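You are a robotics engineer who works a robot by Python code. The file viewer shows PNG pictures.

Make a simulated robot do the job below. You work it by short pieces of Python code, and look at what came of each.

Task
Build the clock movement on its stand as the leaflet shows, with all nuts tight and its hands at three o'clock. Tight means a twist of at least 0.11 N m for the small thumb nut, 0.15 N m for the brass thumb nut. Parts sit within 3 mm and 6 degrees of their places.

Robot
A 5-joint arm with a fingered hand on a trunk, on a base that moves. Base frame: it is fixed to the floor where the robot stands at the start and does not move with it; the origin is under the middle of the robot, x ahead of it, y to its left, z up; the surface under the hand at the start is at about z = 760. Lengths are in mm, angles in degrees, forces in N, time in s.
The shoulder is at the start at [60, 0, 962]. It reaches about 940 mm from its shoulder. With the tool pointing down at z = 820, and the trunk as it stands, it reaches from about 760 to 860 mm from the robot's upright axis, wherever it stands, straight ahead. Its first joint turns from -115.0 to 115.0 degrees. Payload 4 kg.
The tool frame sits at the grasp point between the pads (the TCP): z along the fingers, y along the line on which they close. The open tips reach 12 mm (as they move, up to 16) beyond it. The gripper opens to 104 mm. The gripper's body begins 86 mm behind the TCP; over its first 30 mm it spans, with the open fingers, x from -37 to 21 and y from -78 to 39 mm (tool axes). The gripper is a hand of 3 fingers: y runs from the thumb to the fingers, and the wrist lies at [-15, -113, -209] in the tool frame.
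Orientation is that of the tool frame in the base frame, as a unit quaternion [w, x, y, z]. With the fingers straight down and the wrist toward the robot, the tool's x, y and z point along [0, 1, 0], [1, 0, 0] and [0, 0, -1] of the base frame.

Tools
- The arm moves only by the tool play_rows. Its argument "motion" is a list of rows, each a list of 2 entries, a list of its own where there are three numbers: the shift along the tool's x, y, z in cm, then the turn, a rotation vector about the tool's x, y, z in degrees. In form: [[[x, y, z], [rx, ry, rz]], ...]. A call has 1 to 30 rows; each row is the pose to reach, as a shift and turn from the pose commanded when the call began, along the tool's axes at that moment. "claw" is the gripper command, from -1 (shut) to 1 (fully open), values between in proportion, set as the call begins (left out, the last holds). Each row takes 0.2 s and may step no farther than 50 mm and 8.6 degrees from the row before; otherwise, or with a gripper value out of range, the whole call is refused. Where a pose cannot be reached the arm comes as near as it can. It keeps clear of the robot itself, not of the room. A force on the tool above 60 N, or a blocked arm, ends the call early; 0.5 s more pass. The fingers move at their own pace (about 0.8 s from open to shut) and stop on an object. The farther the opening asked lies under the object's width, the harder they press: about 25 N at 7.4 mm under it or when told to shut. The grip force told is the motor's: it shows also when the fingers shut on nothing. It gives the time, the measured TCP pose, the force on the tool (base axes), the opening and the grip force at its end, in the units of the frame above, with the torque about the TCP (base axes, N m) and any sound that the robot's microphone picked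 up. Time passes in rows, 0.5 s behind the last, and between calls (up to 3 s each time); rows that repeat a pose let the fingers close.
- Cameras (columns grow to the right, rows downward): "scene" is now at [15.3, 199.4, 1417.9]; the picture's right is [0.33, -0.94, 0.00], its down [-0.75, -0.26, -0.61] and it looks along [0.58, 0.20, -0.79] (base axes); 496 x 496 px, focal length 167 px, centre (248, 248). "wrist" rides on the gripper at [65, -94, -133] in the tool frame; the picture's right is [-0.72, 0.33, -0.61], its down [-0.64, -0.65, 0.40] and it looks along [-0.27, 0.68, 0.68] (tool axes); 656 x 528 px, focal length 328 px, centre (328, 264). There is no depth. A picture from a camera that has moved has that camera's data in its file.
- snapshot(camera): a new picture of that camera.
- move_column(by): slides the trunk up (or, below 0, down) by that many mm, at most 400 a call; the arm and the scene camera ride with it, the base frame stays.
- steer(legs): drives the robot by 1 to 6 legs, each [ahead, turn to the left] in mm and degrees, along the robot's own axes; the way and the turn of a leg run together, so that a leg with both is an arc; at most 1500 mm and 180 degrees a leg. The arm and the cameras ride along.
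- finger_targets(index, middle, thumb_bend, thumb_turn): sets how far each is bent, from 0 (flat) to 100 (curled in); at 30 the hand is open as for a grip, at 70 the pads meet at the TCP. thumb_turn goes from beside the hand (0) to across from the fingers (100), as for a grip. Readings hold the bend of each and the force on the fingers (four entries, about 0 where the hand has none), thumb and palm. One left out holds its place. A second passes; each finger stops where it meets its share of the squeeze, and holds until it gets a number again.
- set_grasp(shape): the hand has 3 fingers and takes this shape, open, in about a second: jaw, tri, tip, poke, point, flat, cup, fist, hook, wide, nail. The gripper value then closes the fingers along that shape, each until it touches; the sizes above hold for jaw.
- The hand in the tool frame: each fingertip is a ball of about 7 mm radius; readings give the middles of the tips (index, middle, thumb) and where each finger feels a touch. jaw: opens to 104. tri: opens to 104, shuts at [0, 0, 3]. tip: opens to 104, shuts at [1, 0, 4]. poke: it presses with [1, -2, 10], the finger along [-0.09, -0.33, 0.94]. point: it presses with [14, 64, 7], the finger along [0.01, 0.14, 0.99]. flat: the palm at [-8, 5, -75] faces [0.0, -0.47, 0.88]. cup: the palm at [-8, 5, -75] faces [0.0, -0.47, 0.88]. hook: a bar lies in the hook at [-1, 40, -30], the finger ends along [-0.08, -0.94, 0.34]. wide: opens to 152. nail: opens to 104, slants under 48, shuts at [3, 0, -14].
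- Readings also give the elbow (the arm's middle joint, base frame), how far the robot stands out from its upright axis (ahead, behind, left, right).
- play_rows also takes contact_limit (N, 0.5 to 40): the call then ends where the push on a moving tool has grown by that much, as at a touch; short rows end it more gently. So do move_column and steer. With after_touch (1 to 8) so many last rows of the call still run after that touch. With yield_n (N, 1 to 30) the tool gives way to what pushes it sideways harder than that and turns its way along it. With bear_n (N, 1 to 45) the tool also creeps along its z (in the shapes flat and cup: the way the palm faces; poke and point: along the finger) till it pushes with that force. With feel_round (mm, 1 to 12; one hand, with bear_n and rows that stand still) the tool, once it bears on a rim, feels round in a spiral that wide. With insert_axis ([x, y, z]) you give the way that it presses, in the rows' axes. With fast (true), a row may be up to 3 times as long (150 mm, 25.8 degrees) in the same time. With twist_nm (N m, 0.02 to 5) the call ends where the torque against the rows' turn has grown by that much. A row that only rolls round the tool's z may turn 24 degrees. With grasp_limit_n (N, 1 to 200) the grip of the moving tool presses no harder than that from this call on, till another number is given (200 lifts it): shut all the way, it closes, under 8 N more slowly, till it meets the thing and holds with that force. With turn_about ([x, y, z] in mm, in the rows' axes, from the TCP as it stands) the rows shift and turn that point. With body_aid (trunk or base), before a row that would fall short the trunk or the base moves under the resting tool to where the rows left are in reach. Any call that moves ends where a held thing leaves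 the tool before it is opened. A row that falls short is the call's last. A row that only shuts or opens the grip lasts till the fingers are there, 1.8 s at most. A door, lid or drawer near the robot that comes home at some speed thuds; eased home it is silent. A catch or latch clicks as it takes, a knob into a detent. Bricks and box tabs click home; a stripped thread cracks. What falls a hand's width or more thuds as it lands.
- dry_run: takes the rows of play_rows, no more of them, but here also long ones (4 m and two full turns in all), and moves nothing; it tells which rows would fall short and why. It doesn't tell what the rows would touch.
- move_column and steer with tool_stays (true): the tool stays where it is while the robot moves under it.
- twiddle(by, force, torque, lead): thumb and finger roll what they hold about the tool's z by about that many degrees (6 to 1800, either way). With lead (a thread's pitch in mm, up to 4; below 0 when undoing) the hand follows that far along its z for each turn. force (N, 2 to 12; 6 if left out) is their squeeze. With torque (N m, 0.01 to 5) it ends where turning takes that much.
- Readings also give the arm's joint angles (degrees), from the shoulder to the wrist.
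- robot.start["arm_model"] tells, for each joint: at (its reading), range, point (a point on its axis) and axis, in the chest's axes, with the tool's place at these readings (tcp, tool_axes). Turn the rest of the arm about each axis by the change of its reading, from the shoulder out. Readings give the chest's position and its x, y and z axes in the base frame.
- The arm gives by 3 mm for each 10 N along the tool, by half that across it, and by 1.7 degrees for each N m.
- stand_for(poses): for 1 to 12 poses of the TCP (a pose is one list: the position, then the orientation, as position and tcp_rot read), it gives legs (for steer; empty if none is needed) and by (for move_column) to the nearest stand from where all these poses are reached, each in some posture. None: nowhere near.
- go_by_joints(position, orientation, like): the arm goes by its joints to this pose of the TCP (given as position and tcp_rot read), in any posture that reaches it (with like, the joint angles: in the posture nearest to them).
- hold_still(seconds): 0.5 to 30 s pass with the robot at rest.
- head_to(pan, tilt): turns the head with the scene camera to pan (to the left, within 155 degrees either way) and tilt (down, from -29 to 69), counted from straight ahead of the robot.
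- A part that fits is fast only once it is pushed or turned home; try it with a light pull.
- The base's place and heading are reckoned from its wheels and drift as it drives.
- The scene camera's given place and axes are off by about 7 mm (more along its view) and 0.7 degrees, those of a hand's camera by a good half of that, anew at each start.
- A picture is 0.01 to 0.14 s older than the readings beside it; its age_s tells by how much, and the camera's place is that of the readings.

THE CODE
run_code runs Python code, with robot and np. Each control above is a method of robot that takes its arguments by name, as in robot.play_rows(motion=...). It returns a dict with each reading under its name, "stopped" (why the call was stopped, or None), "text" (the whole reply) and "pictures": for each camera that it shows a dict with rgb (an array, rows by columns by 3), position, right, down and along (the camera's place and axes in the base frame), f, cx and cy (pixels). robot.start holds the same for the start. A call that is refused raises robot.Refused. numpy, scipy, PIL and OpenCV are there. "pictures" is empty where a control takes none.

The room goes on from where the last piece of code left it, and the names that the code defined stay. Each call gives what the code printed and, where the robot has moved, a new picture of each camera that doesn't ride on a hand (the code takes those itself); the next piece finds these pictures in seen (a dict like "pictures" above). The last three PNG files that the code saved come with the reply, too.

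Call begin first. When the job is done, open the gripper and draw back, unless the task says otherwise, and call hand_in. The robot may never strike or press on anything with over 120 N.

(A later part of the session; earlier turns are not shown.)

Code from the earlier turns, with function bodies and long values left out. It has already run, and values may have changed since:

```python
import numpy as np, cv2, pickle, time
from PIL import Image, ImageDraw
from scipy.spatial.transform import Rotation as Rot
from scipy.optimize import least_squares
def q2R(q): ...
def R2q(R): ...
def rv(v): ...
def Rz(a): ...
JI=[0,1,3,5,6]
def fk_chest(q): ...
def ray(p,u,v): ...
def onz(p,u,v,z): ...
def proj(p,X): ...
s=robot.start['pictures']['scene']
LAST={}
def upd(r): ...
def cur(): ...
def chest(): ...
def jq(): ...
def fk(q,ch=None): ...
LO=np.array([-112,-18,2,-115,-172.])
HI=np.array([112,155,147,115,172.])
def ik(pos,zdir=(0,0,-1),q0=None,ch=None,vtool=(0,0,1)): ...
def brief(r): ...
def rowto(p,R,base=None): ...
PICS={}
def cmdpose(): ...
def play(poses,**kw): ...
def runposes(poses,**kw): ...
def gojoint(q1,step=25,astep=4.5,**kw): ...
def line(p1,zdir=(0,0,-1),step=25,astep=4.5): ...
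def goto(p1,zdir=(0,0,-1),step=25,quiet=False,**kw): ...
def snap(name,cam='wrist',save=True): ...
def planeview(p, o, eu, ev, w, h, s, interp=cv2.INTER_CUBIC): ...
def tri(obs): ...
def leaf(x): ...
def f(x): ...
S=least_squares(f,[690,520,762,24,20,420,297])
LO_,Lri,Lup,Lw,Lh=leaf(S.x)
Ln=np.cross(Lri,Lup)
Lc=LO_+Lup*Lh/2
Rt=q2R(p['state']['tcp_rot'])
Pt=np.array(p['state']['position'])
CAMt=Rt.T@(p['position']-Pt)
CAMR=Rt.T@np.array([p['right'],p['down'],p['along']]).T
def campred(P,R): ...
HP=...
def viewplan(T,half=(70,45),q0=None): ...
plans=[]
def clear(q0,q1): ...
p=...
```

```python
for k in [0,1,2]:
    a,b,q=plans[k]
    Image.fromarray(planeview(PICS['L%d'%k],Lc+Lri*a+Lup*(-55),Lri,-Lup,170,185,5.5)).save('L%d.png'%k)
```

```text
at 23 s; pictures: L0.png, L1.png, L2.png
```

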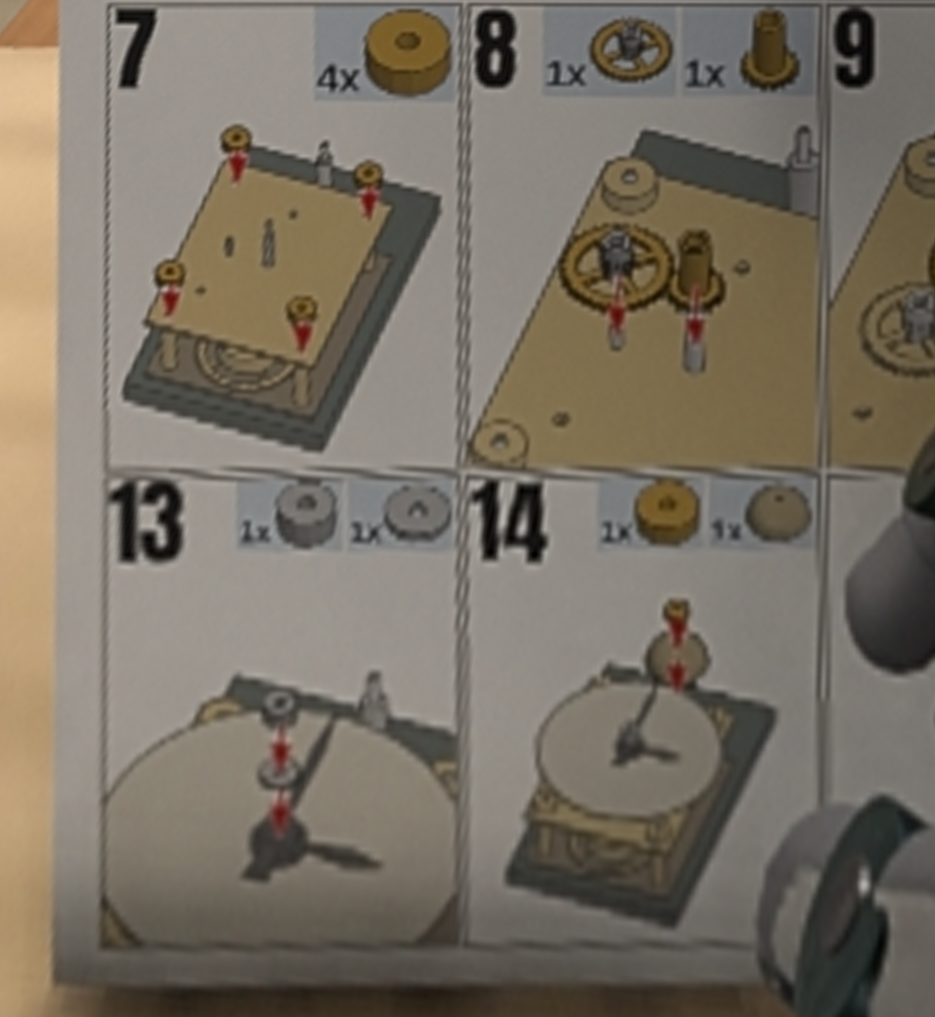

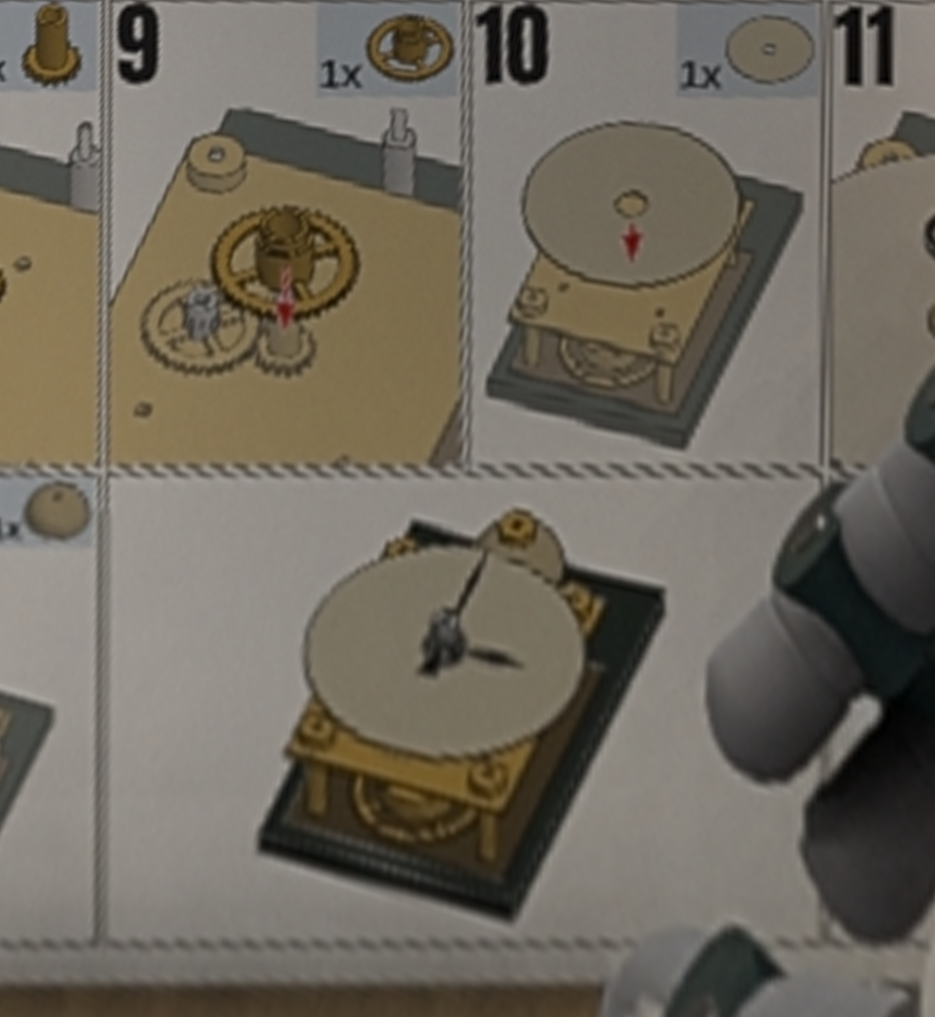

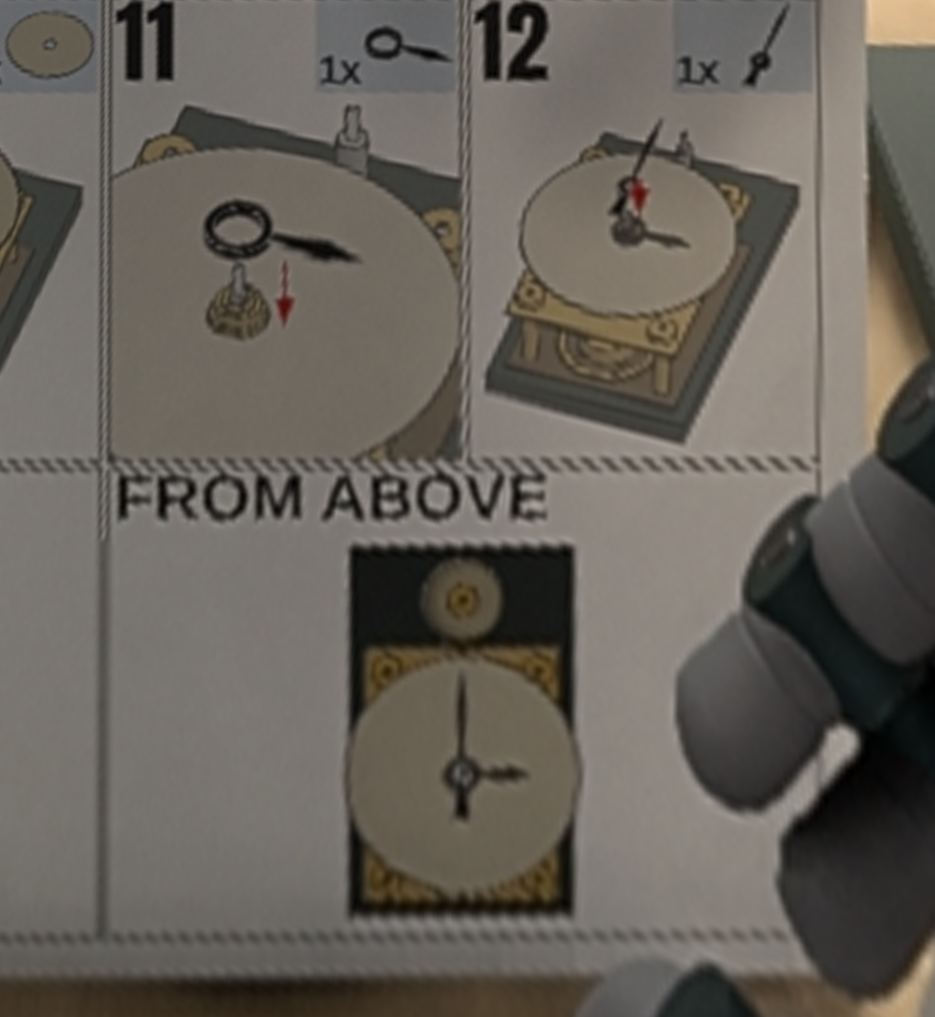

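```python
def zd(P,pitch=0,side=0):
    c,C=chest(); sh=c+C@np.array([60,0,0]); a=np.arctan2(P[1]-sh[1],P[0]-sh[0])
    fw=np.array([np.cos(a),np.sin(a),0]); le=np.array([-np.sin(a),np.cos(a),0])
    v=np.array([0,0,-1])+fw*np.tan(np.radians(pitch))+le*np.tan(np.radians(side)); return v/np.linalg.norm(v)
def gj(P,pitch=0,side=0,chk=True,zmin=865):
    P=np.array(P,float); q,e=ik(P,zd(P,pitch,side)); assert e<0.5,(q,e)
    if chk:
        c=clear(jq(),q); assert c[0]>35 and c[1]>zmin,c
    r=gojoint(q); assert not r['stopped']
    r=upd(robot.hold_still(seconds=0.5)); brief(r); return r
gj([600,280,950],0)
snap('m0',save=False)
gj([420,260,920],-15); snap('m1')
gj([330,400,920],-15); snap('m2')
gj([260,500,920],-15); snap('m3')
```

```text
t27 pos [599.0, 280.1, 951.2] yaw 26.0 z [0.003, 0.001, -1.0] F [0.2, -0.2, -0.5] M [-0.01, -0.01, -0.04] w 16.4 gf 0.0 stop None {'mean force': [-0.08, 0.15, -0.11]}
t29 pos [422.6, 259.3, 918.3] yaw 34.7 z [-0.205, -0.152, -0.967] F [0.0, 0.7, 0.1] M [0.0, -0.01, 0.01] w 16.4 gf 0.0 stop None {'mean force': [-0.61, -0.07, -0.31]}
t32 pos [329.7, 398.8, 918.1] yaw 54.7 z [-0.147, -0.215, -0.965] F [-0.4, 0.1, -0.2] M [-0.01, -0.01, 0.02] w 16.4 gf 0.1 stop None {'mean force': [0.34, -0.14, -0.2]}
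t34 pos [262.0, 498.5, 919.3] yaw 67.2 z [-0.098, -0.243, -0.965] F [0.7, -0.6, 0.9] M [0.0, 0.0, -0.04] w 16.4 gf 0.0 stop None {'mean force': [0.18, 0.01, 0.09]}
at 34 s; pictures: scene, m1.png, m2.png, m3.png
```

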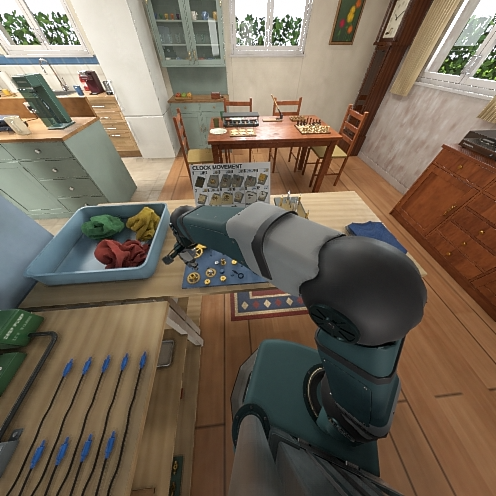

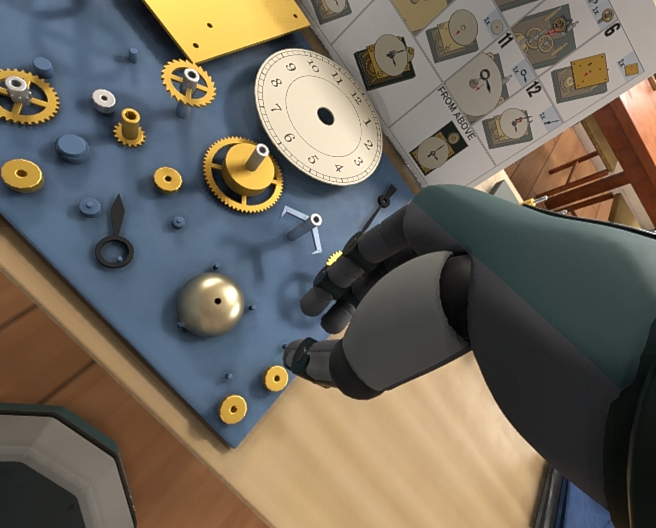

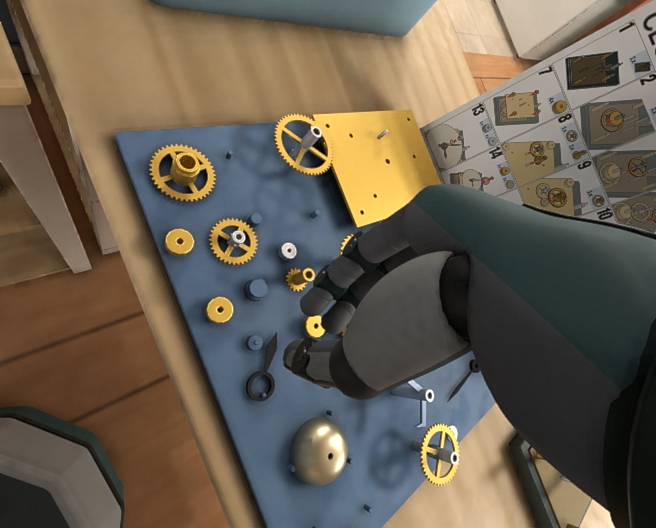

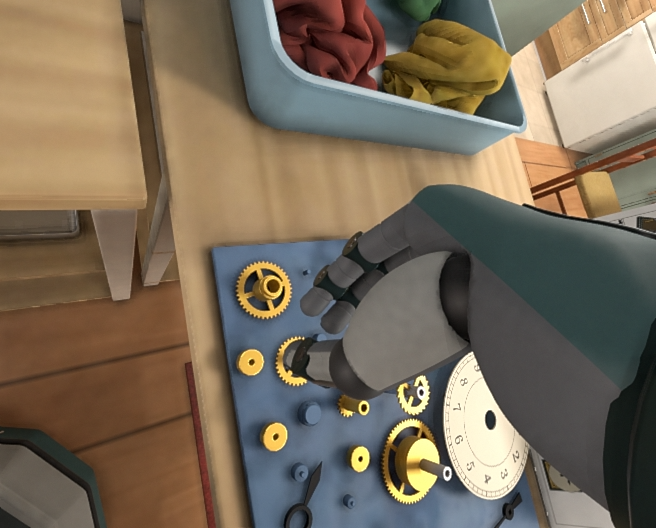

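```python
gj([330,520,930],-15,-25); snap('m4',save=False)
gj([450,540,930],-15,0); snap('m5',save=False)
gj([480,420,920],-15,0); snap('m6')
gj([560,330,920],-15,0); snap('m7')
gj([560,380,940],10,-25); snap('m8',save=False)
gj([600,250,930],10,25); snap('m9',save=False)
gj([760,130,930],0,0); snap('s0')
for k,p in PICS.items():
    Rt=q2R(p['state']['tcp_rot']); Pt=np.array(p['state']['position'])
    C=np.array([p['right'],p['down'],p['along']]).T
    print(k,Rt.T@(p['position']-Pt),np.degrees(Rot.from_matrix(Rt.T@C@CAMR.T).as_rotvec()))
```

```text
t37 pos [330.8, 519.5, 928.2] yaw 100.8 z [0.257, -0.4, -0.88] F [1.2, -1.0, -0.2] M [-0.01, -0.01, 0.0] w 16.4 gf 0.0 stop None {'mean force': [0.3, 0.43, -0.24]}
t40 pos [451.9, 541.4, 928.6] yaw 53.3 z [-0.151, -0.209, -0.966] F [0.1, 0.2, -0.3] M [0.02, 0.02, 0.03] w 16.4 gf 0.0 stop None {'mean force': [-0.27, -0.42, -0.3]}
t42 pos [479.5, 417.7, 917.1] yaw 44.1 z [-0.18, -0.182, -0.967] F [-0.2, 0.7, -1.1] M [0.02, 0.03, 0.0] w 16.4 gf 0.1 stop None {'mean force': [0.12, -0.19, -0.1]}
t44 pos [561.3, 329.6, 921.1] yaw 32.4 z [-0.216, -0.142, -0.966] F [0.6, -0.2, -0.2] M [0.02, -0.01, -0.01] w 16.4 gf 0.1 stop None {'mean force': [0.22, 0.25, -0.32]}
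t48 pos [563.1, 381.0, 939.4] yaw 72.7 z [0.381, -0.233, -0.895] F [1.0, 0.5, 0.1] M [0.02, -0.04, 0.03] w 16.4 gf 0.1 stop None {'mean force': [-0.45, 0.13, 0.03]}
t53 pos [602.0, 250.5, 929.3] yaw -13.3 z [-0.029, 0.442, -0.897] F [0.1, -0.9, -0.3] M [-0.01, -0.01, 0.0] w 16.4 gf 0.0 stop None {'mean force': [0.12, -0.2, 0.14]}
t56 pos [762.2, 127.1, 929.8] yaw 9.2 z [0.002, -0.001, -1.0] F [0.9, -0.3, 0.9] M [0.0, 0.0, -0.01] w 16.4 gf 0.0 stop None {'mean force': [0.25, 0.15, 0.05]}
v0 [  64.08  -93.71 -132.62] [-0.07  0.11 -0.24]
v1 [  65.61  -95.17 -131.06] [-0. -0.  0.]
L0 [  63.37  -94.35 -130.79] [-0.16  0.14 -0.13]
L1 [  63.29  -92.98 -131.33] [-0.16  0.13  0.02]
L2 [  64.57  -93.59 -131.57] [ 0.01  0.06 -0.12]
m0 [  64.85  -93.81 -129.7 ] [-0.05  0.05 -0.22]
m1 [  64.4   -93.38 -132.7 ] [-0.02  0.09 -0.13]
m2 [  65.66  -93.32 -130.63] [-0.1   0.02 -0.14]
m3 [  66.61  -95.47 -130.95] [-0.08  0.05 -0.09]
m4 [  66.33  -95.66 -132.04] [-0.11  0.1  -0.18]
m5 [  65.79  -94.59 -131.42] [-0.17  0.08 -0.1 ]
m6 [  64.7   -94.4  -133.07] [-0.09  0.11 -0.08]
m7 [  65.9   -93.92 -131.97] [-0.1  -0.06 -0.13]
m8 [  66.21  -96.18 -132.93] [-0.02  0.08 -0.25]
m9 [  63.44  -95.   -133.53] [-0.09  0.16 -0.2 ]
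s0 [  65.89  -95.25 -130.72] [ 0.01  0.03 -0.15]
at 56 s; pictures: scene, m6.png, m7.png, s0.png
```

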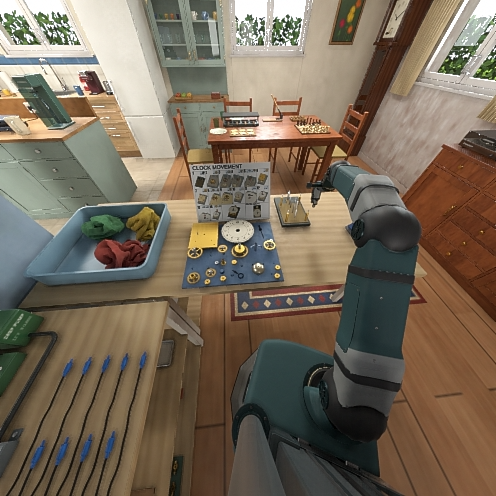

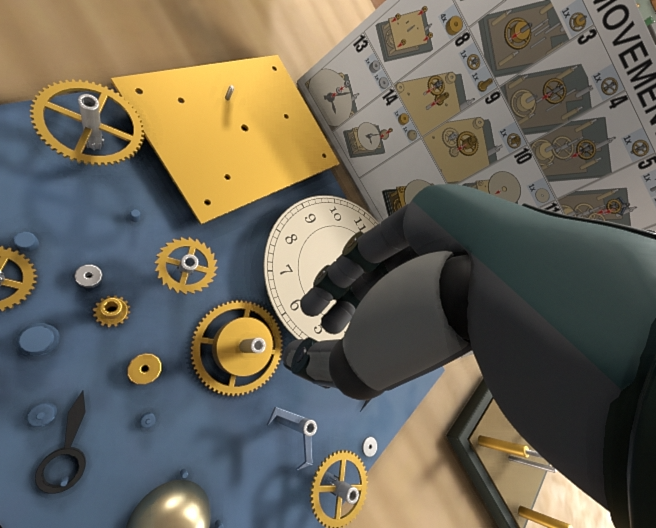

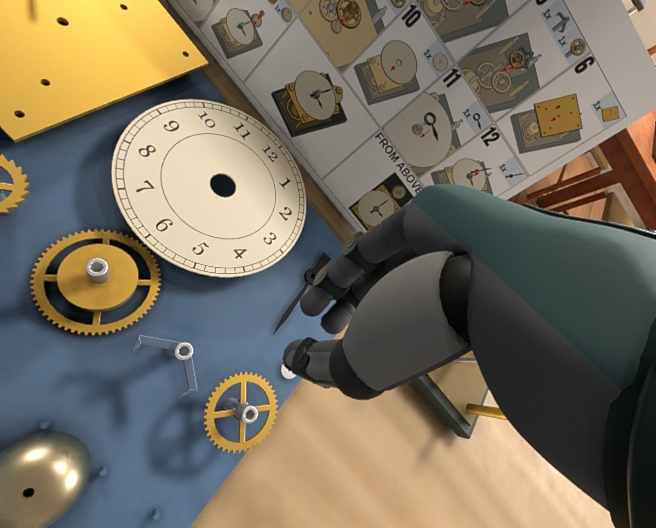

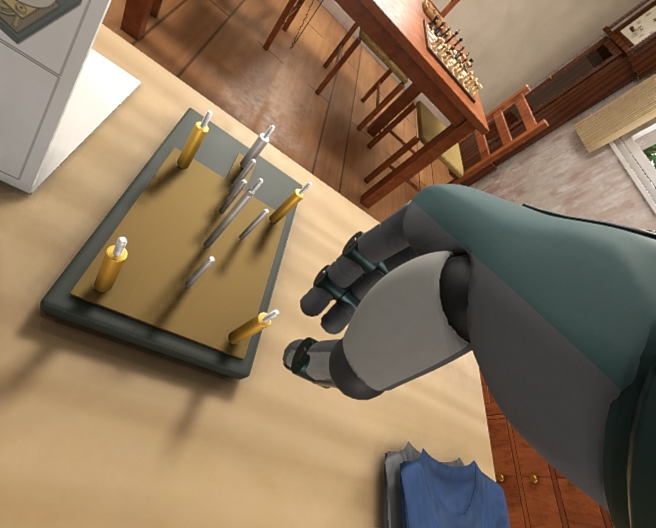

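```python
HM=np.full((528,656),255,np.uint8)
cv2.fillPoly(HM,[np.array([(278,355),(293,298),(345,228),(428,176),(656,220),(656,528),(600,528),(470,366),(370,407),(296,385)])],0)
HM[:3]=0;HM[-3:]=0;HM[:,:3]=0;HM[:,-3:]=0
def rect(p,o,eu,ev,w,h,s):
    g=cv2.cvtColor(planeview(p,o,eu,ev,w,h,s),cv2.COLOR_RGB2GRAY).astype(np.float32)
    q=dict(p);q['rgb']=HM; m=planeview(q,o,eu,ev,w,h,s,cv2.INTER_NEAREST)
    return g,m
def plane_tracks(names,o,eu,ev,w,h,s,grid=14,hw=9,sr=14,inside=lambda a,b:True,thr=.85):
    R={n:rect(PICS[n],o,eu,ev,w,h,s) for n in names}
    R={n:(cv2.GaussianBlur(g,(0,0),0.6*s),m) for n,(g,m) in R.items()}
    tr=[];H=int(hw*s);SR=int(sr*s)
    for b in np.arange(hw+sr+1,h-hw-sr-1,grid):
      for a in np.arange(hw+sr+1,w-hw-sr-1,grid):
        if not inside(a-w/2,b-h/2): continue
        i,j=int(b*s),int(a*s); X=lambda j,i: np.array(o)+((j+.5)/s-w/2)*np.array(eu)+((i+.5)/s-h/2)*np.array(ev)
        vis=[n for n in names if R[n][1][i-H-8:i+H+9,j-H-8:j+H+9].min()>0]
        if len(vis)<3: continue
        ref=min(vis,key=lambda n:np.linalg.norm(PICS[n]['position']-X(j,i)))
        T=R[ref][0][i-H:i+H+1,j-H:j+H+1]
        gx,gy=np.gradient(T); ev_=np.linalg.eigvalsh([[np.mean(gx*gx),np.mean(gx*gy)],[np.mean(gx*gy),np.mean(gy*gy)]])
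        if ev_[0]<2.0: continue
        t=[]
        for n in vis:
            c=cv2.matchTemplate(R[n][0][i-H-SR:i+H+SR+1,j-H-SR:j+H+SR+1],T,cv2.TM_CCOEFF_NORMED)
            y,x=np.unravel_index(c.argmax(),c.shape)
            if c.max()<thr or min(x,y)<1 or max(x,y)>2*SR-1: continue
            gx_=(c[y,x+1]-c[y,x-1])/2;gy_=(c[y+1,x]-c[y-1,x])/2
            Hs=np.array([[c[y,x+1]-2*c[y,x]+c[y,x-1],(c[y+1,x+1]-c[y+1,x-1]-c[y-1,x+1]+c[y-1,x-1])/4],[0,c[y+1,x]-2*c[y,x]+c[y-1,x]]]);Hs[1,0]=Hs[0,1]
            dx,dy=-np.linalg.solve(Hs,[gx_,gy_])
            if max(abs(dx),abs(dy))>1: continue
            t.append((n,*proj(PICS[n],X(j+x+dx-SR,i+y+dy-SR))))
        if len(t)>=3: tr.append((X(j,i),t))
    return tr
names=list(PICS)
TR=plane_tracks(names,Lc,Lri,-Lup,460,340,2,inside=lambda a,b:abs(a)<195 and abs(b)<135)
TD=plane_tracks(names,(587.5,465,792),(1,0,0),(0,-1,0),220,220,2,grid=10,hw=8,sr=8,inside=lambda a,b:35<np.hypot(a,b)<74)
from collections import Counter
print(len(TR),len(TD),Counter(n for X,t in TR for n,_,_ in t),Counter(n for X,t in TD for n,_,_ in t))
```

```text
372 81 Counter({'v0': 268, 'm0': 195, 'L1': 194, 'L0': 193, 'v1': 185, 'm6': 167, 'm7': 143, 'm1': 143, 'L2': 132, 'm2': 128, 'm8': 123, 'm9': 107, 'm5': 56, 'm4': 45, 's0': 1, 'm3': 1}) Counter({'m1': 81, 'm7': 81, 'm8': 81, 'v0': 78, 'v1': 63, 'm0': 57, 'm3': 44, 'm5': 44, 'm9': 39, 'm4': 36, 'L1': 33, 'L0': 28, 'L2': 24, 'm6': 23})
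at 56 s; pictures: none, as the robot has not moved
```

```python
from scipy.sparse import lil_matrix
def camR(p): return np.array([p['right'],p['down'],p['along']]).T
def BA(tracks,names,sig_t=0.7,sig_r=0.08,intr=True,verbose=0):
    ni={n:i for i,n in enumerate(names)}
    ob=[(k,ni[n],u,v) for k,(X,t) in enumerate(tracks) for n,u,v in t if n in ni]; ob=np.array(ob)
    ki=ob[:,0].astype(int);ci=ob[:,1].astype(int);uv=ob[:,2:]
    P0=np.array([PICS[n]['position'] for n in names]);R0=np.array([camR(PICS[n]) for n in names]);nc=len(names)
    x0=np.r_[np.zeros(10),np.zeros(6*nc),np.array([X for X,t in tracks]).ravel()]
    def unpack(x):
        d=x[10:10+6*nc].reshape(nc,6)
        P=P0+R0@x[:3]+d[:,:3]
        R=Rot.from_rotvec(np.radians(d[:,3:])).as_matrix()@R0@rv(x[3:6])
        return P,R,d,x[10+6*nc:].reshape(-1,3)
    def f(x):
        P,R,d,X=unpack(x)
        c=np.einsum('nji,nj->ni',R[ci],X[ki]-P[ci]); xy=c[:,:2]/c[:,2:]
        xy=xy*(1+x[9]*0.01*(xy**2).sum(1,keepdims=True))
        e=((327.5+x[6])*xy+[328+x[7],264+x[8]]-uv)/0.15
        e=e/np.sqrt(np.sqrt(1+(e**2).sum(1,keepdims=True)/4))
        return np.r_[e.ravel(),(d/np.r_[[sig_t]*3,[sig_r]*3]).ravel(),x[6:10]/(5 if intr else 1e-3)]
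    S_=lil_matrix((2*len(ob)+6*nc+4,len(x0)),dtype=int)
    for a in range(2):
        rr=np.arange(len(ob))*2+a
        for j in range(10): S_[rr,j]=1
        for j in range(6): S_[rr,10+6*ci+j]=1
        for j in range(3): S_[rr,10+6*nc+3*ki+j]=1
    for j in range(6*nc): S_[2*len(ob)+j,10+j]=1
    for j in range(4): S_[2*len(ob)+6*nc+j,6+j]=1
    from scipy.optimize._numdiff import approx_derivative,group_columns
    from scipy.sparse.linalg import spsolve
    import scipy.sparse as sp
    S_=S_.tocsr(); g=group_columns(S_); x=x0.copy()
    for it in range(25):
        r=f(x); J=approx_derivative(f,x,sparsity=(S_,g),abs_step=1e-4,method='2-point'); A=(J.T@J).tocsc()
        dx=spsolve(A+1e-6*sp.eye(len(x)),-J.T@r); x=x+dx
        if np.abs(dx[:10]).max()<1e-3: break
    cov=np.array([spsolve(A+1e-6*sp.eye(len(x)),np.eye(len(x))[j])[j] for j in range(10)])
    r=f(x); print('it',it,'rms',np.sqrt(np.mean(r[:2*len(ob)]**2))*.15,'cal',x[:10],'sd',np.sqrt(cov))
    return x,unpack(x)
bn=[n for n in names if n!='s0']
TT=[(X,[o for o in t if o[0]!='s0']) for X,t in TR+TD]
x,(BP,BR,Bd,BX)=BA(TT,bn)
for n,d,P in zip(bn,Bd,BP):
    p=PICS[n];st=p['state']
    Pq,Rq=fk(np.array([st['joint angles'][i] for i in JI]),(np.array(st['chest position']),np.array(st['chest axes']).T))
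    Rt=camR(p)@CAMR.T; Pc=p['position']-Rt@np.array([65,-94.4,-131.7])
    print(n,'d',d,' tcp-cam',np.array(st['position'])-Pc,' fk-cam',Pq-Pc)
```

```text
it 24 rms 0.56290328820623 cal [ 1.39 -0.95  1.99 -0.05  0.56 -0.22  0.2   0.03 -0.07 -0.15] sd [0.74 0.42 1.64 0.05 0.04 0.08 0.41 0.22 0.18 0.05]
v0 d [ 0.08  1.11 -0.85 -0.15  0.19  0.05]  tcp-cam [-1.15 -0.24 -0.91]  fk-cam [-1.08 -0.33 -0.69]
v1 d [ 0.46 -0.88  0.57  0.23 -0.16 -0.13]  tcp-cam [0.97 0.06 0.63]  fk-cam [ 1.21 -0.6   0.74]
L0 d [-0.63 -0.51 -0.33  0.02  0.01  0.03]  tcp-cam [-0.27  0.55  1.34]  fk-cam [-1.71 -0.16  0.71]
L1 d [ 0.8   1.11 -0.51 -0.09  0.02  0.1 ]  tcp-cam [-1.17  1.46  1.39]  fk-cam [-0.6   1.07 -0.63]
L2 d [ 0.61 -0.07 -0.06  0.07 -0.04 -0.11]  tcp-cam [-0.77  0.24  0.53]  fk-cam [-0.25 -0.31 -1.12]
m0 d [-0.32 -0.88  0.23 -0.04 -0.13 -0.05]  tcp-cam [-0.73 -0.7   1.97]  fk-cam [ 0.88 -2.14 -0.88]
m1 d [ 0.06 -0.12  0.47 -0.    0.11 -0.06]  tcp-cam [-1.28 -0.66 -0.61]  fk-cam [-0.94 -1.21 -0.5 ]
m2 d [ 0.34  0.02  0.72  0.01 -0.11  0.  ]  tcp-cam [ 0.06 -1.5   1.28]  fk-cam [ 0.3  -1.59  0.24]
m3 d [-0.54  0.5  -0.83  0.01  0.1   0.09]  tcp-cam [2.09 0.13 0.47]  fk-cam [-0.01 -0.37 -1.06]
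m4 d [-0.02  0.64 -0.35  0.01  0.02  0.07]  tcp-cam [ 1.73  1.01 -0.43]  fk-cam [ 1.01  0.75 -0.83]
m5 d [ 0.35 -1.6  -0.14 -0.02  0.09 -0.04]  tcp-cam [ 0.75 -0.9   0.17]  fk-cam [ 0.77 -2.22 -1.36]
m6 d [-1.4  -0.41  0.57 -0.06 -0.11  0.03]  tcp-cam [-0.41 -0.52 -1.27]  fk-cam [-0.51 -0.53 -0.75]
m7 d [ 0.6  -0.75  0.39 -0.03  0.06  0.04]  tcp-cam [-0.29 -1.34 -0.28]  fk-cam [ 0.66 -1.55 -0.14]
m8 d [-0.6   1.12 -0.01 -0.02 -0.03 -0.02]  tcp-cam [ 2.45  0.69 -0.45]  fk-cam [ 1.31 -0.69 -1.07]
m9 d [ 0.27  0.74  0.15  0.12 -0.05 -0.02]  tcp-cam [ 0.34  1.52 -1.27]  fk-cam [-0.43 -0.24 -0.84]
at 56 s; pictures: none, as the robot has not moved
```

```python
def mkcam(P,R,f=327.5): return dict(position=P,right=R[:,0],down=R[:,1],along=R[:,2],f=f,cx=328.,cy=264.)
def resid(tracks,names,BP,BR,BX,x):
    out=[]
    for (X0,t),X in zip(tracks,BX):
        o=[]
        for n,u,v in t:
            if n not in names: continue
            i=names.index(n); c=BR[i].T@(X-BP[i]); xy=c[:2]/c[2]; xy=xy*(1+x[9]*.01*(xy@xy))
            o.append((n,u,v,np.linalg.norm((327.5+x[6])*xy+[328+x[7],264+x[8]]-[u,v])))
        out.append(o)
    return out
for thr in (2.0,0.8,0.5):
    rs=resid(TT,bn,BP,BR,BX,x)
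    print({n:round(float(np.median([e for o in rs for m,u,v,e in o if m==n])),2) for n in bn})
    TT=[(X,[(n,u,v) for n,u,v,e in o if e<thr]) for X,o in zip(BX,rs)]; TT=[t for t in TT if len(t[1])>=3]
    x,(BP,BR,Bd,BX)=BA(TT,bn); print(len(TT))
x,(BP,BR,Bd,BX)=BA(TT,bn,intr=False)
for n,d,P,R in zip(bn,Bd,BP,BR):
    p=PICS[n];st=p['state']
    Pq,Rq=fk(np.array([st['joint angles'][i] for i in JI]),(np.array(st['chest position']),np.array(st['chest axes']).T))
    Rt=camR(p)@CAMR.T; Pc=p['position']-Rt@np.array([65,-94.4,-131.7])
    print(n,'d',d,' tcp-cam',np.array(st['position'])-Pc,' fk-cam',Pq-Pc)
```

```text
{'v0': 1.21, 'v1': 2.54, 'L0': 0.16, 'L1': 0.15, 'L2': 0.14, 'm0': 2.63, 'm1': 2.52, 'm2': 5.92, 'm3': 0.11, 'm4': 3.34, 'm5': 2.15, 'm6': 3.37, 'm7': 2.78, 'm8': 2.99, 'm9': 2.99}
it 24 rms 0.7837928065020889 cal [ 6.85  0.71  1.45  0.4   0.79 -0.17 -0.43  5.83 -2.55  0.71] sd [1.08 0.85 2.21 0.09 0.1  0.09 0.92 0.74 0.76 0.11]
155
numpy/_core/fromnumeric.py:3860: RuntimeWarning: Mean of empty slice.
  return _methods._mean(a, axis=axis, dtype=dtype,
numpy/_core/_methods.py:144: RuntimeWarning: invalid value encountered in scalar divide
  ret = ret.dtype.type(ret / rcount)
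{'v0': 3.54, 'v1': 3.79, 'L0': 4.75, 'L1': 4.72, 'L2': 6.8, 'm0': 5.25, 'm1': 2.49, 'm2': nan, 'm3': 2.41, 'm4': 5.22, 'm5': 3.21, 'm6': 1.23, 'm7': 4.04, 'm8': 4.98, 'm9': 5.55}
it 24 rms 0.9049607671932849 cal [ 3.17 -0.05 -5.6  -0.15 -0.09  0.09 -0.    0.   -0.   -0.  ] sd [812.06 821.12 553.97 110.6  106.92  39.06   5.     5.     5.     5.  ]
1
{'v0': 0.81, 'v1': nan, 'L0': 8.82, 'L1': 6.81, 'L2': nan, 'm0': nan, 'm1': nan, 'm2': nan, 'm3': nan, 'm4': nan, 'm5': nan, 'm6': nan, 'm7': nan, 'm8': nan, 'm9': nan}
Traceback (most recent call last):
  File "code14", line 17, in <module>
    x,(BP,BR,Bd,BX)=BA(TT,bn); print(len(TT))
                    ~~^^^^^^^
  File "code13", line 7, in BA
    ki=ob[:,0].astype(int);ci=ob[:,1].astype(int);uv=ob[:,2:]
       ~~^^^^^
IndexError: too many indices for array: array is 1-dimensional, but 2 were indexed
at 56 s; pictures: none, as the robot has not moved
```

```python
from scipy.optimize._numdiff import approx_derivative,group_columns
from scipy.sparse.linalg import spsolve
import scipy.sparse as sp
def BA(tracks,names,sig_t=0.7,sig_r=0.08,intr=True,PP=None):
    ni={n:i for i,n in enumerate(names)}
    ob=np.array([(k,ni[n],u,v) for k,(X,t) in enumerate(tracks) for n,u,v in t if n in ni])
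    ki=ob[:,0].astype(int);ci=ob[:,1].astype(int);uv=ob[:,2:]
    PP=PP or PICS
    P0=np.array([PP[n]['position'] for n in names]);R0=np.array([camR(PP[n]) for n in names]);nc=len(names)
    x0=np.r_[np.zeros(10),np.zeros(6*nc),np.array([X for X,t in tracks]).ravel()]
    def unpack(x):
        d=x[10:10+6*nc].reshape(nc,6)
        P=P0+R0@x[:3]+d[:,:3]
        R=Rot.from_rotvec(np.radians(d[:,3:])).as_matrix()@R0@rv(x[3:6])
        return P,R,d,x[10+6*nc:].reshape(-1,3)
    def err(x):
        P,R,d,X=unpack(x)
        c=np.einsum('nji,nj->ni',R[ci],X[ki]-P[ci]); xy=c[:,:2]/c[:,2:]
        xy=xy*(1+x[9]*0.01*(xy**2).sum(1,keepdims=True))
        return ((327.5+x[6])*xy+[328+x[7],264+x[8]]-uv),d
    W=np.ones((len(ob),1))
    def f(x):
        e,d=err(x)
        return np.r_[(e*W/0.15).ravel(),(d/np.r_[[sig_t]*3,[sig_r]*3]).ravel(),x[6:10]/(5 if intr else 1e-3)]
    S_=lil_matrix((2*len(ob)+6*nc+4,len(x0)),dtype=int)
    for a in range(2):
        rr=np.arange(len(ob))*2+a
        for j in range(10): S_[rr,j]=1
        for j in range(6): S_[rr,10+6*ci+j]=1
        for j in range(3): S_[rr,10+6*nc+3*ki+j]=1
    for j in range(6*nc): S_[2*len(ob)+j,10+j]=1
    for j in range(4): S_[2*len(ob)+6*nc+j,6+j]=1
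    S_=S_.tocsr(); g=group_columns(S_); x=x0.copy()
    for it in range(14):
        if it>1:
            e=np.linalg.norm(err(x)[0],axis=1,keepdims=True); W=1/np.sqrt(1+(e/max(0.25,2-0.4*it))**2)
        r=f(x); J=approx_derivative(f,x,sparsity=(S_,g),abs_step=1e-4,method='2-point'); A=(J.T@J).tocsc()+1e-6*sp.eye(len(x))
        x=x+spsolve(A,-J.T@r)
    cov=np.array([spsolve(A,np.eye(len(x))[j])[j] for j in range(10)])
    e=np.linalg.norm(err(x)[0],axis=1); print('median',np.median(e),'cal',x[:10],'sd',np.sqrt(cov))
    return x,unpack(x)
TT=[(X,[o for o in t if o[0]!='s0']) for X,t in TR+TD]
x,(BP,BR,Bd,BX)=BA(TT,bn)
x,(BP,BR,Bd,BX)=BA(TT,bn,intr=False)
for n,d,P,R in zip(bn,Bd,BP,BR):
    p=PICS[n];st=p['state']
    Pq,Rq=fk(np.array([st['joint angles'][i] for i in JI]),(np.array(st['chest position']),np.array(st['chest axes']).T))
    Rt=camR(p)@CAMR.T; Pc=p['position']-Rt@np.array([65,-94.4,-131.7])
    print(n,'d',d,' tcp-cam',np.array(st['position'])-Pc,' fk-cam',Pq-Pc)
```

```text
median 0.04540855532128879 cal [ 1.96  0.4   0.39  0.07  0.29 -0.11  0.08  0.02  0.02  0.01] sd [0.66 0.38 1.47 0.04 0.04 0.08 0.22 0.1  0.09 0.03]
median 0.04540576939170837 cal [ 1.93  0.39  0.46  0.08  0.28 -0.11 -0.    0.    0.    0.  ] sd [0.65 0.38 1.45 0.04 0.04 0.08 0.   0.   0.   0.  ]
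v0 d [-0.82  0.51 -0.81 -0.13  0.    0.02]  tcp-cam [-1.15 -0.24 -0.91]  fk-cam [-1.08 -0.33 -0.69]
v1 d [ 0.34 -0.69 -0.01  0.21 -0.14 -0.08]  tcp-cam [0.97 0.06 0.63]  fk-cam [ 1.21 -0.6   0.74]
L0 d [-0.89 -0.16  0.81 -0.    0.04 -0.04]  tcp-cam [-0.27  0.55  1.34]  fk-cam [-1.71 -0.16  0.71]
L1 d [ 0.36  0.69  0.09 -0.06  0.02  0.09]  tcp-cam [-1.17  1.46  1.39]  fk-cam [-0.6   1.07 -0.63]
L2 d [ 0.4  -0.07  0.31 -0.03 -0.02 -0.04]  tcp-cam [-0.77  0.24  0.53]  fk-cam [-0.25 -0.31 -1.12]
m0 d [ 0.86 -0.69  0.25 -0.03 -0.   -0.01]  tcp-cam [-0.73 -0.7   1.97]  fk-cam [ 0.88 -2.14 -0.88]
m1 d [-0.39 -0.    0.32  0.01  0.05 -0.03]  tcp-cam [-1.28 -0.66 -0.61]  fk-cam [-0.94 -1.21 -0.5 ]
m2 d [ 0.07 -0.13  0.25 -0.   -0.03  0.01]  tcp-cam [ 0.06 -1.5   1.28]  fk-cam [ 0.3  -1.59  0.24]
m3 d [ 0.01 -0.07 -0.56 -0.01  0.06  0.05]  tcp-cam [2.09 0.13 0.47]  fk-cam [-0.01 -0.37 -1.06]
m4 d [-0.02  0.98 -0.75 -0.02  0.03 -0.03]  tcp-cam [ 1.73  1.01 -0.43]  fk-cam [ 1.01  0.75 -0.83]
m5 d [ 0.32 -1.23 -0.3  -0.02  0.04  0.04]  tcp-cam [ 0.75 -0.9   0.17]  fk-cam [ 0.77 -2.22 -1.36]
m6 d [-0.88  0.27  0.37  0.04 -0.03  0.01]  tcp-cam [-0.41 -0.52 -1.27]  fk-cam [-0.51 -0.53 -0.75]
m7 d [ 0.77 -0.61  0.24  0.02  0.1   0.06]  tcp-cam [-0.29 -1.34 -0.28]  fk-cam [ 0.66 -1.55 -0.14]
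m8 d [-0.33  1.   -0.44 -0.02 -0.   -0.04]  tcp-cam [ 2.45  0.69 -0.45]  fk-cam [ 1.31 -0.69 -1.07]
m9 d [ 0.21  0.19  0.23  0.04  0.02 -0.03]  tcp-cam [ 0.34  1.52 -1.27]  fk-cam [-0.43 -0.24 -0.84]
at 56 s; pictures: none, as the robot has not moved
```

```python
cmds=dict(v0=[560,250,1030],v1=[520,420,1010],L0=fk(plans[0][2])[0],L1=fk(plans[1][2])[0],L2=fk(plans[2][2])[0],m0=[600,280,950],m1=[420,260,920],m2=[330,400,920],m3=[260,500,920],m4=[330,520,930],m5=[450,540,930],m6=[480,420,920],m7=[560,330,920],m8=[560,380,940],m9=[600,250,930])
# mean nominal mount
Rs=[q2R(PICS[n]['state']['tcp_rot']).T@camR(PICS[n]) for n in PICS]; CAMR=Rot.from_matrix(Rs).mean().as_matrix()
CAMt=np.mean([q2R(PICS[n]['state']['tcp_rot']).T@(PICS[n]['position']-np.array(PICS[n]['state']['position'])) for n in PICS],0); print(CAMt,CAMR)
for n,P,R in zip(bn,BP,BR):
    st=PICS[n]['state']
    Rt=R@rv(x[3:6]).T@CAMR.T; Pt=P-R@x[:3]-Rt@CAMt
    Pq,Rq=fk(np.array([st['joint angles'][i] for i in JI]),(np.array(st['chest position']),np.array(st['chest axes']).T))
    print(n,'true-cmd',Pt-cmds[n],'true-read',Pt-st['position'],'true-fk',Pt-Pq,'rot true-fk',np.degrees(Rot.from_matrix(Rt@Rq.T).as_rotvec()),st['chest position'])
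```

```text
[  65.04  -94.42 -131.69] [[-0.72 -0.64 -0.27]
 [ 0.33 -0.65  0.68]
 [-0.61  0.4   0.68]]
v0 true-cmd [-0.27 -2.73  0.29] true-read [ 0.23 -0.03  0.09] true-fk [ 0.16  0.06 -0.13] rot true-fk [-0.05  0.05 -0.01] [0.4, 0.2, 961.7]
v1 true-cmd [ 1.67 -0.35 -1.16] true-read [-0.23 -0.95 -0.36] true-fk [-0.47 -0.28 -0.47] rot true-fk [ 0.1  -0.11 -0.05] [0.4, 0.2, 961.7]
L0 true-cmd [ 1.57 -2.13 -0.5 ] true-read [-1.09 -1.08 -0.76] true-fk [ 0.35 -0.37 -0.13] rot true-fk [ 0.01  0.03 -0.05] [-0.1, -0.7, 960.9]
L1 true-cmd [-0.7  -1.21 -0.02] true-read [ 1.06 -1.18 -1.43] true-fk [ 0.5  -0.78  0.59] rot true-fk [ 0.03 -0.03 -0.08] [0.1, -0.5, 960.6]
L2 true-cmd [ 0.01 -1.03 -0.63] true-read [ 0.77 -0.69 -0.28] true-fk [ 0.25 -0.13  1.37] rot true-fk [-0.01 -0.11  0.02] [0.2, -0.3, 961.0]
m0 true-cmd [ 0.5  -0.51 -0.56] true-read [ 1.5  -0.61 -1.76] true-fk [-0.1   0.84  1.1 ] rot true-fk [ 0.03  0.   -0.  ] [0.3, -0.3, 961.1]
m1 true-cmd [ 3.35 -0.58 -0.8 ] true-read [0.75 0.12 0.9 ] true-fk [0.41 0.68 0.78] rot true-fk [-0.02  0.08 -0.04] [0.3, -0.3, 961.1]
m2 true-cmd [-0.04 -0.33 -2.84] true-read [ 0.26  0.87 -0.94] true-fk [0.02 0.97 0.1 ] rot true-fk [ 0.08 -0.09 -0.03] [0.3, -0.2, 961.1]
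m3 true-cmd [ 0.01 -2.11 -1.78] true-read [-1.99 -0.61 -1.08] true-fk [ 0.11 -0.11  0.45] rot true-fk [ 0.    0.04 -0.01] [0.3, -0.2, 961.1]
m4 true-cmd [-0.54 -0.79 -2.01] true-read [-1.34 -0.29 -0.21] true-fk [-0.61 -0.04  0.19] rot true-fk [ 0.    0.03 -0.04] [0.3, -0.2, 961.1]
m5 true-cmd [ 1.52  0.57 -1.9 ] true-read [-0.38 -0.83 -0.5 ] true-fk [-0.4   0.49  1.03] rot true-fk [ 0.03  0.01 -0.01] [0.3, -0.2, 961.1]
m6 true-cmd [-0.81 -1.9  -1.18] true-read [-0.31  0.4   1.72] true-fk [-0.22  0.41  1.19] rot true-fk [ 0.02 -0.    0.  ] [0.3, -0.2, 961.1]
m7 true-cmd [ 2.1  -0.05  1.5 ] true-read [0.8  0.35 0.4 ] true-fk [-0.16  0.56  0.26] rot true-fk [-0.03  0.11 -0.05] [0.3, -0.2, 961.1]
m8 true-cmd [ 0.66  0.79 -0.42] true-read [-2.44 -0.21  0.18] true-fk [-1.3   1.17  0.8 ] rot true-fk [0.06 0.03 0.06] [0.3, -0.2, 961.1]
m9 true-cmd [ 1.4  -1.05  0.59] true-read [-0.6  -1.55  1.29] true-fk [0.17 0.22 0.86] rot true-fk [ 0.02 -0.02  0.02] [0.3, -0.3, 961.1]
at 56 s; pictures: none, as the robot has not moved
```

```python
XC=x[:6].copy()
def corr(p):
    R0=camR(p); q=dict(p); q.update(mkcam(p['position']+R0@XC[:3],R0@rv(XC[3:6]))); return q
RAW=dict(PICS)
for n in list(PICS):
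    PICS[n]=corr(RAW[n])
for n,P,R in zip(bn,BP,BR): PICS[n].update(mkcam(P,R))
CAMt2=CAMt+CAMR@XC[:3]; CAMR2=CAMR@rv(XC[3:6]); print(CAMt2)
def snap(name,save=True):
    r=robot.snapshot(camera='wrist'); p=dict(r['pictures']['wrist']); p['state']=dict(LAST); p['state'].pop('text',None)
    RAW[name]=p; PICS[name]=corr(p)
    pickle.dump(p,open('pic_%s.pkl'%name,'wb'))
    if save: Image.fromarray(p['rgb']).save(name+'.png')
    return PICS[name]
def gj(P,pitch=0,side=0):
    P=np.array(P,float); q,e=ik(P,zd(P,pitch,side)); assert e<0.5,(q,e)
    r=gojoint(q); assert not r['stopped']
    r=upd(robot.hold_still(seconds=0.5)); brief(r); return r
gj([820,90,925],-10,0); snap('s1')
gj([830,110,930],10,20); snap('s2')
gj([780,200,940],15,-25); snap('s3')
```

```text
[  63.28  -93.74 -132.41]
Traceback (most recent call last):
  File "code17", line 20, in <module>
    gj([820,90,925],-10,0); snap('s1')
    ~~^^^^^^^^^^^^^^^^^^^^
  File "code17", line 17, in gj
    P=np.array(P,float); q,e=ik(P,zd(P,pitch,side)); assert e<0.5,(q,e)
                                                            ^^^^^
AssertionError: (array([-5.64, 68.39, 12.29, 70.74, -0.04]), np.float64(13.380610250421654))
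at 56 s; pictures: none, as the robot has not moved
```

```python
for n in ['m2','m3','m4']: print(PICS[n]['state']['stands out'],PICS[n]['state']['position'])
gj([800,110,925],0,0); snap('s1',save=False)
gj([830,130,930],15,20); snap('s2')
gj([770,210,940],15,-25); snap('s3')
gj([700,90,880],20,0); snap('s4')
```

```text
[384.0, 286.0, 460.0, 326.0] [329.7, 398.8, 918.1]
[313.0, 286.0, 560.0, 326.0] [262.0, 498.5, 919.3]
[370.0, 286.0, 597.0, 326.0] [330.8, 519.5, 928.2]
t57 pos [801.8, 108.0, 926.0] yaw 7.5 z [-0.001, -0.004, -1.0] F [0.3, -0.4, 0.9] M [-0.01, -0.01, 0.01] w 16.4 gf 0.1 stop None {'mean force': [0.01, -0.13, 0.31]}
t60 pos [830.0, 128.9, 930.1] yaw -19.8 z [0.186, 0.366, -0.912] F [0.4, -0.2, 0.9] M [0.0, 0.0, 0.0] w 16.4 gf 0.0 stop None {'mean force': [0.2, -0.21, 0.15]}
t64 pos [770.5, 209.4, 939.9] yaw 50.9 z [0.346, -0.326, -0.88] F [0.6, 0.2, 0.3] M [0.02, -0.02, -0.02] w 16.4 gf 0.0 stop None {'mean force': [0.13, 0.02, 0.18]}
t68 pos [701.1, 91.5, 879.9] yaw 6.0 z [0.339, 0.05, -0.939] F [-0.3, 0.1, 0.8] M [0.0, -0.01, -0.01] w 16.4 gf 0.1 stop None {'mean force': [-0.31, -0.48, 0.0]}
at 68 s; pictures: scene, s2.png, s3.png, s4.png
```

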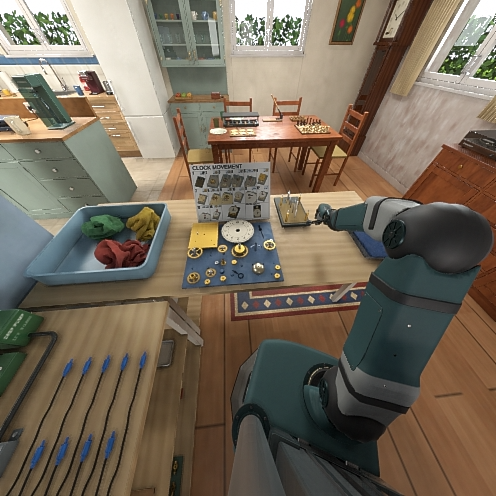

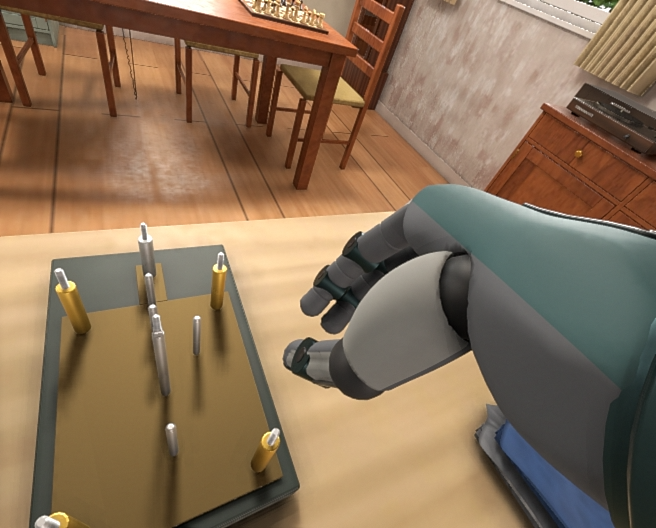

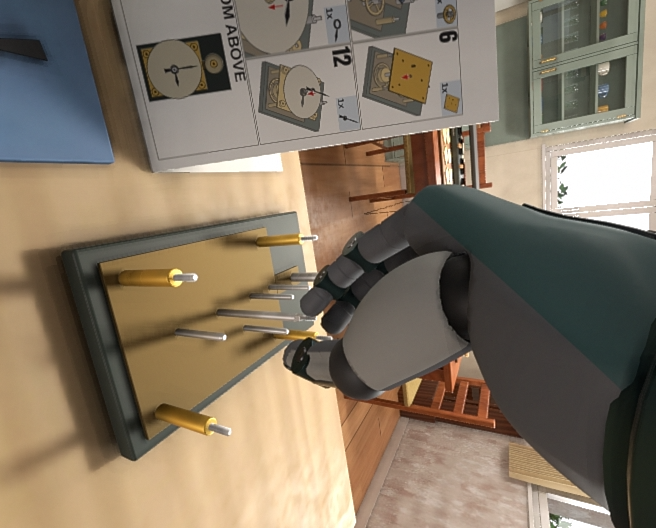

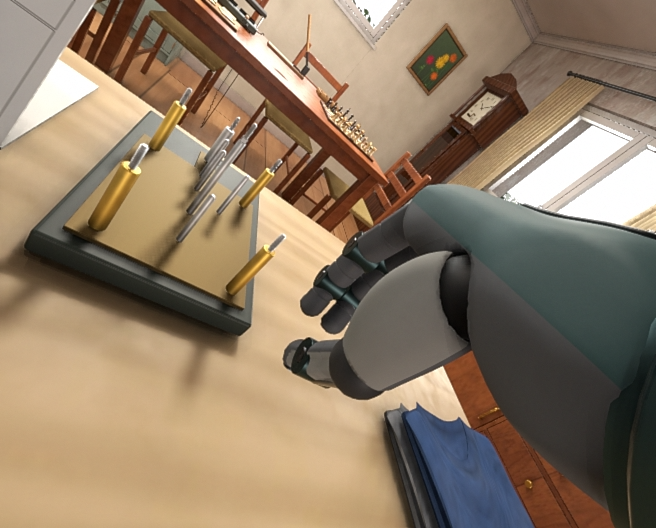

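```python
O=dict(
FL=[('s0',122,239),('s3',196,277),('s4',146,146)],
FR=[('s0',277,312),('s2',277,430),('s3',230,432),('s4',284,236)],
BL=[('s0',210,113),('s2',59,270),('s3',317,238),('s4',190,89)],
BR=[('s0',309,185),('s2',222,253),('s4',281,160)],
barrel=[('s0',212,258),('s2',170,425),('s3',225,337),('s4',213,195)],
centre=[('s0',262,179),('s2',156,316),('s4',255,124)],
third=[('s0',267,210),('s2',197,317),('s3',288,331),('s4',247,177)],
escape=[('s0',245,181),('s2',152,306),('s3',294,297)],
anchor=[('s0',253,160),('s2',148,274)],
bell=[('s0',272,126),('s2',143,224),('s4',239,118)],
pFL=[('s0',70,293),('s3',100,264),('s4',63,226)],
pFR=[('s0',243,359),('s3',148,438),('s2',282,477)],
sBL=[('s0',191,108),('s2',52,260),('s3',296,212)],
sFR=[('s0',250,374),('s2',299,486),('s3',136,456)],
FLsh=[('s0',119,252),('s3',177,278),('s4',131,168)],
)
PT={}
for k,o in O.items():
    PT[k],e=tri(o); print(k,PT[k],e)
a=PT['BL']+PT['BR']-PT['FL']-PT['FR']; th=np.degrees(np.arctan2(a[1],a[0])); print(th)
for k in PT: print(k,Rz(-th)@(PT[k]-PT['centre']*[1,1,0]))
```

```text
FL [753.69 234.5  860.95] [[1.9, 0.3], [-0.8, 0.1], [-1.3, -1.2]]
FR [800.48 134.25 858.01] [[1.7, -0.8], [-1.4, 1.6], [0.2, 0.1], [-0.4, 0.7]]
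BL [891.95 294.66 858.77] [[1.6, -1.2], [-0.5, 2.0], [0.1, -0.7], [0.1, 0.8]]
BR [935.78 194.19 859.03] [[2.6, -1.8], [-1.1, 2.4], [-0.6, 0.8]]
barrel [804.21 196.87 839.26] [[1.4, -0.9], [-0.4, 2.0], [0.4, -0.7], [-0.2, 0.7]]
centre [846.11 215.22 893.3 ] [[0.8, -0.5], [-1.3, 0.7], [0.1, 0.7]]
third [885.24 201.25 837.21] [[1.1, -0.2], [-0.5, 0.7], [-0.2, -0.5], [0.1, 0.2]]
escape [888.11 234.6  838.63] [[1.2, -0.6], [0.1, 1.0], [-0.5, -0.6]]
anchor [928.98 252.41 826.  ] [[0.0, 0.1], [-0.1, -0.0]]
bell [960.82 265.75 851.79] [[1.8, -0.4], [-1.0, 1.1], [-0.7, 0.2]]
pFL [734.54 241.65 786.35] [[0.9, 0.1], [-1.0, -0.7], [0.5, -0.3]]
pFR [791.96 115.28 781.31] [[0.7, -0.5], [-0.9, 0.7], [-0.7, 0.2]]
sBL [964.02 354.44 777.  ] [[0.4, -0.3], [0.8, 0.9], [0.2, -0.6]]
sFR [788.39 100.9  775.61] [[-0.6, -0.3], [-1.2, -1.0], [-0.9, 2.5]]
FLsh [755.16 234.74 840.92] [[0.4, 0.1], [-0.7, -0.7], [0.7, -0.1]]
23.70305440661642
FL [-76.87  54.8  860.95]
FR [-74.32 -55.8  858.01]
BL [ 73.91  54.31 858.77]
BR [ 73.65 -55.31 859.03]
barrel [-45.74   0.04 839.26]
centre [  0.    0.  893.3]
third [ 30.21 -28.53 837.21]
escape [ 46.25   0.85 838.63]
anchor [ 90.84   0.74 826.  ]
bell [125.35   0.15 851.79]
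pFL [-91.54  69.04 786.35]
pFR [-89.75 -69.74 781.31]
sBL [163.93  80.07 777.  ]
sFR [-98.8  -81.48 775.61]
FLsh [-75.43  54.43 840.92]
at 68 s; pictures: none, as the robot has not moved
```

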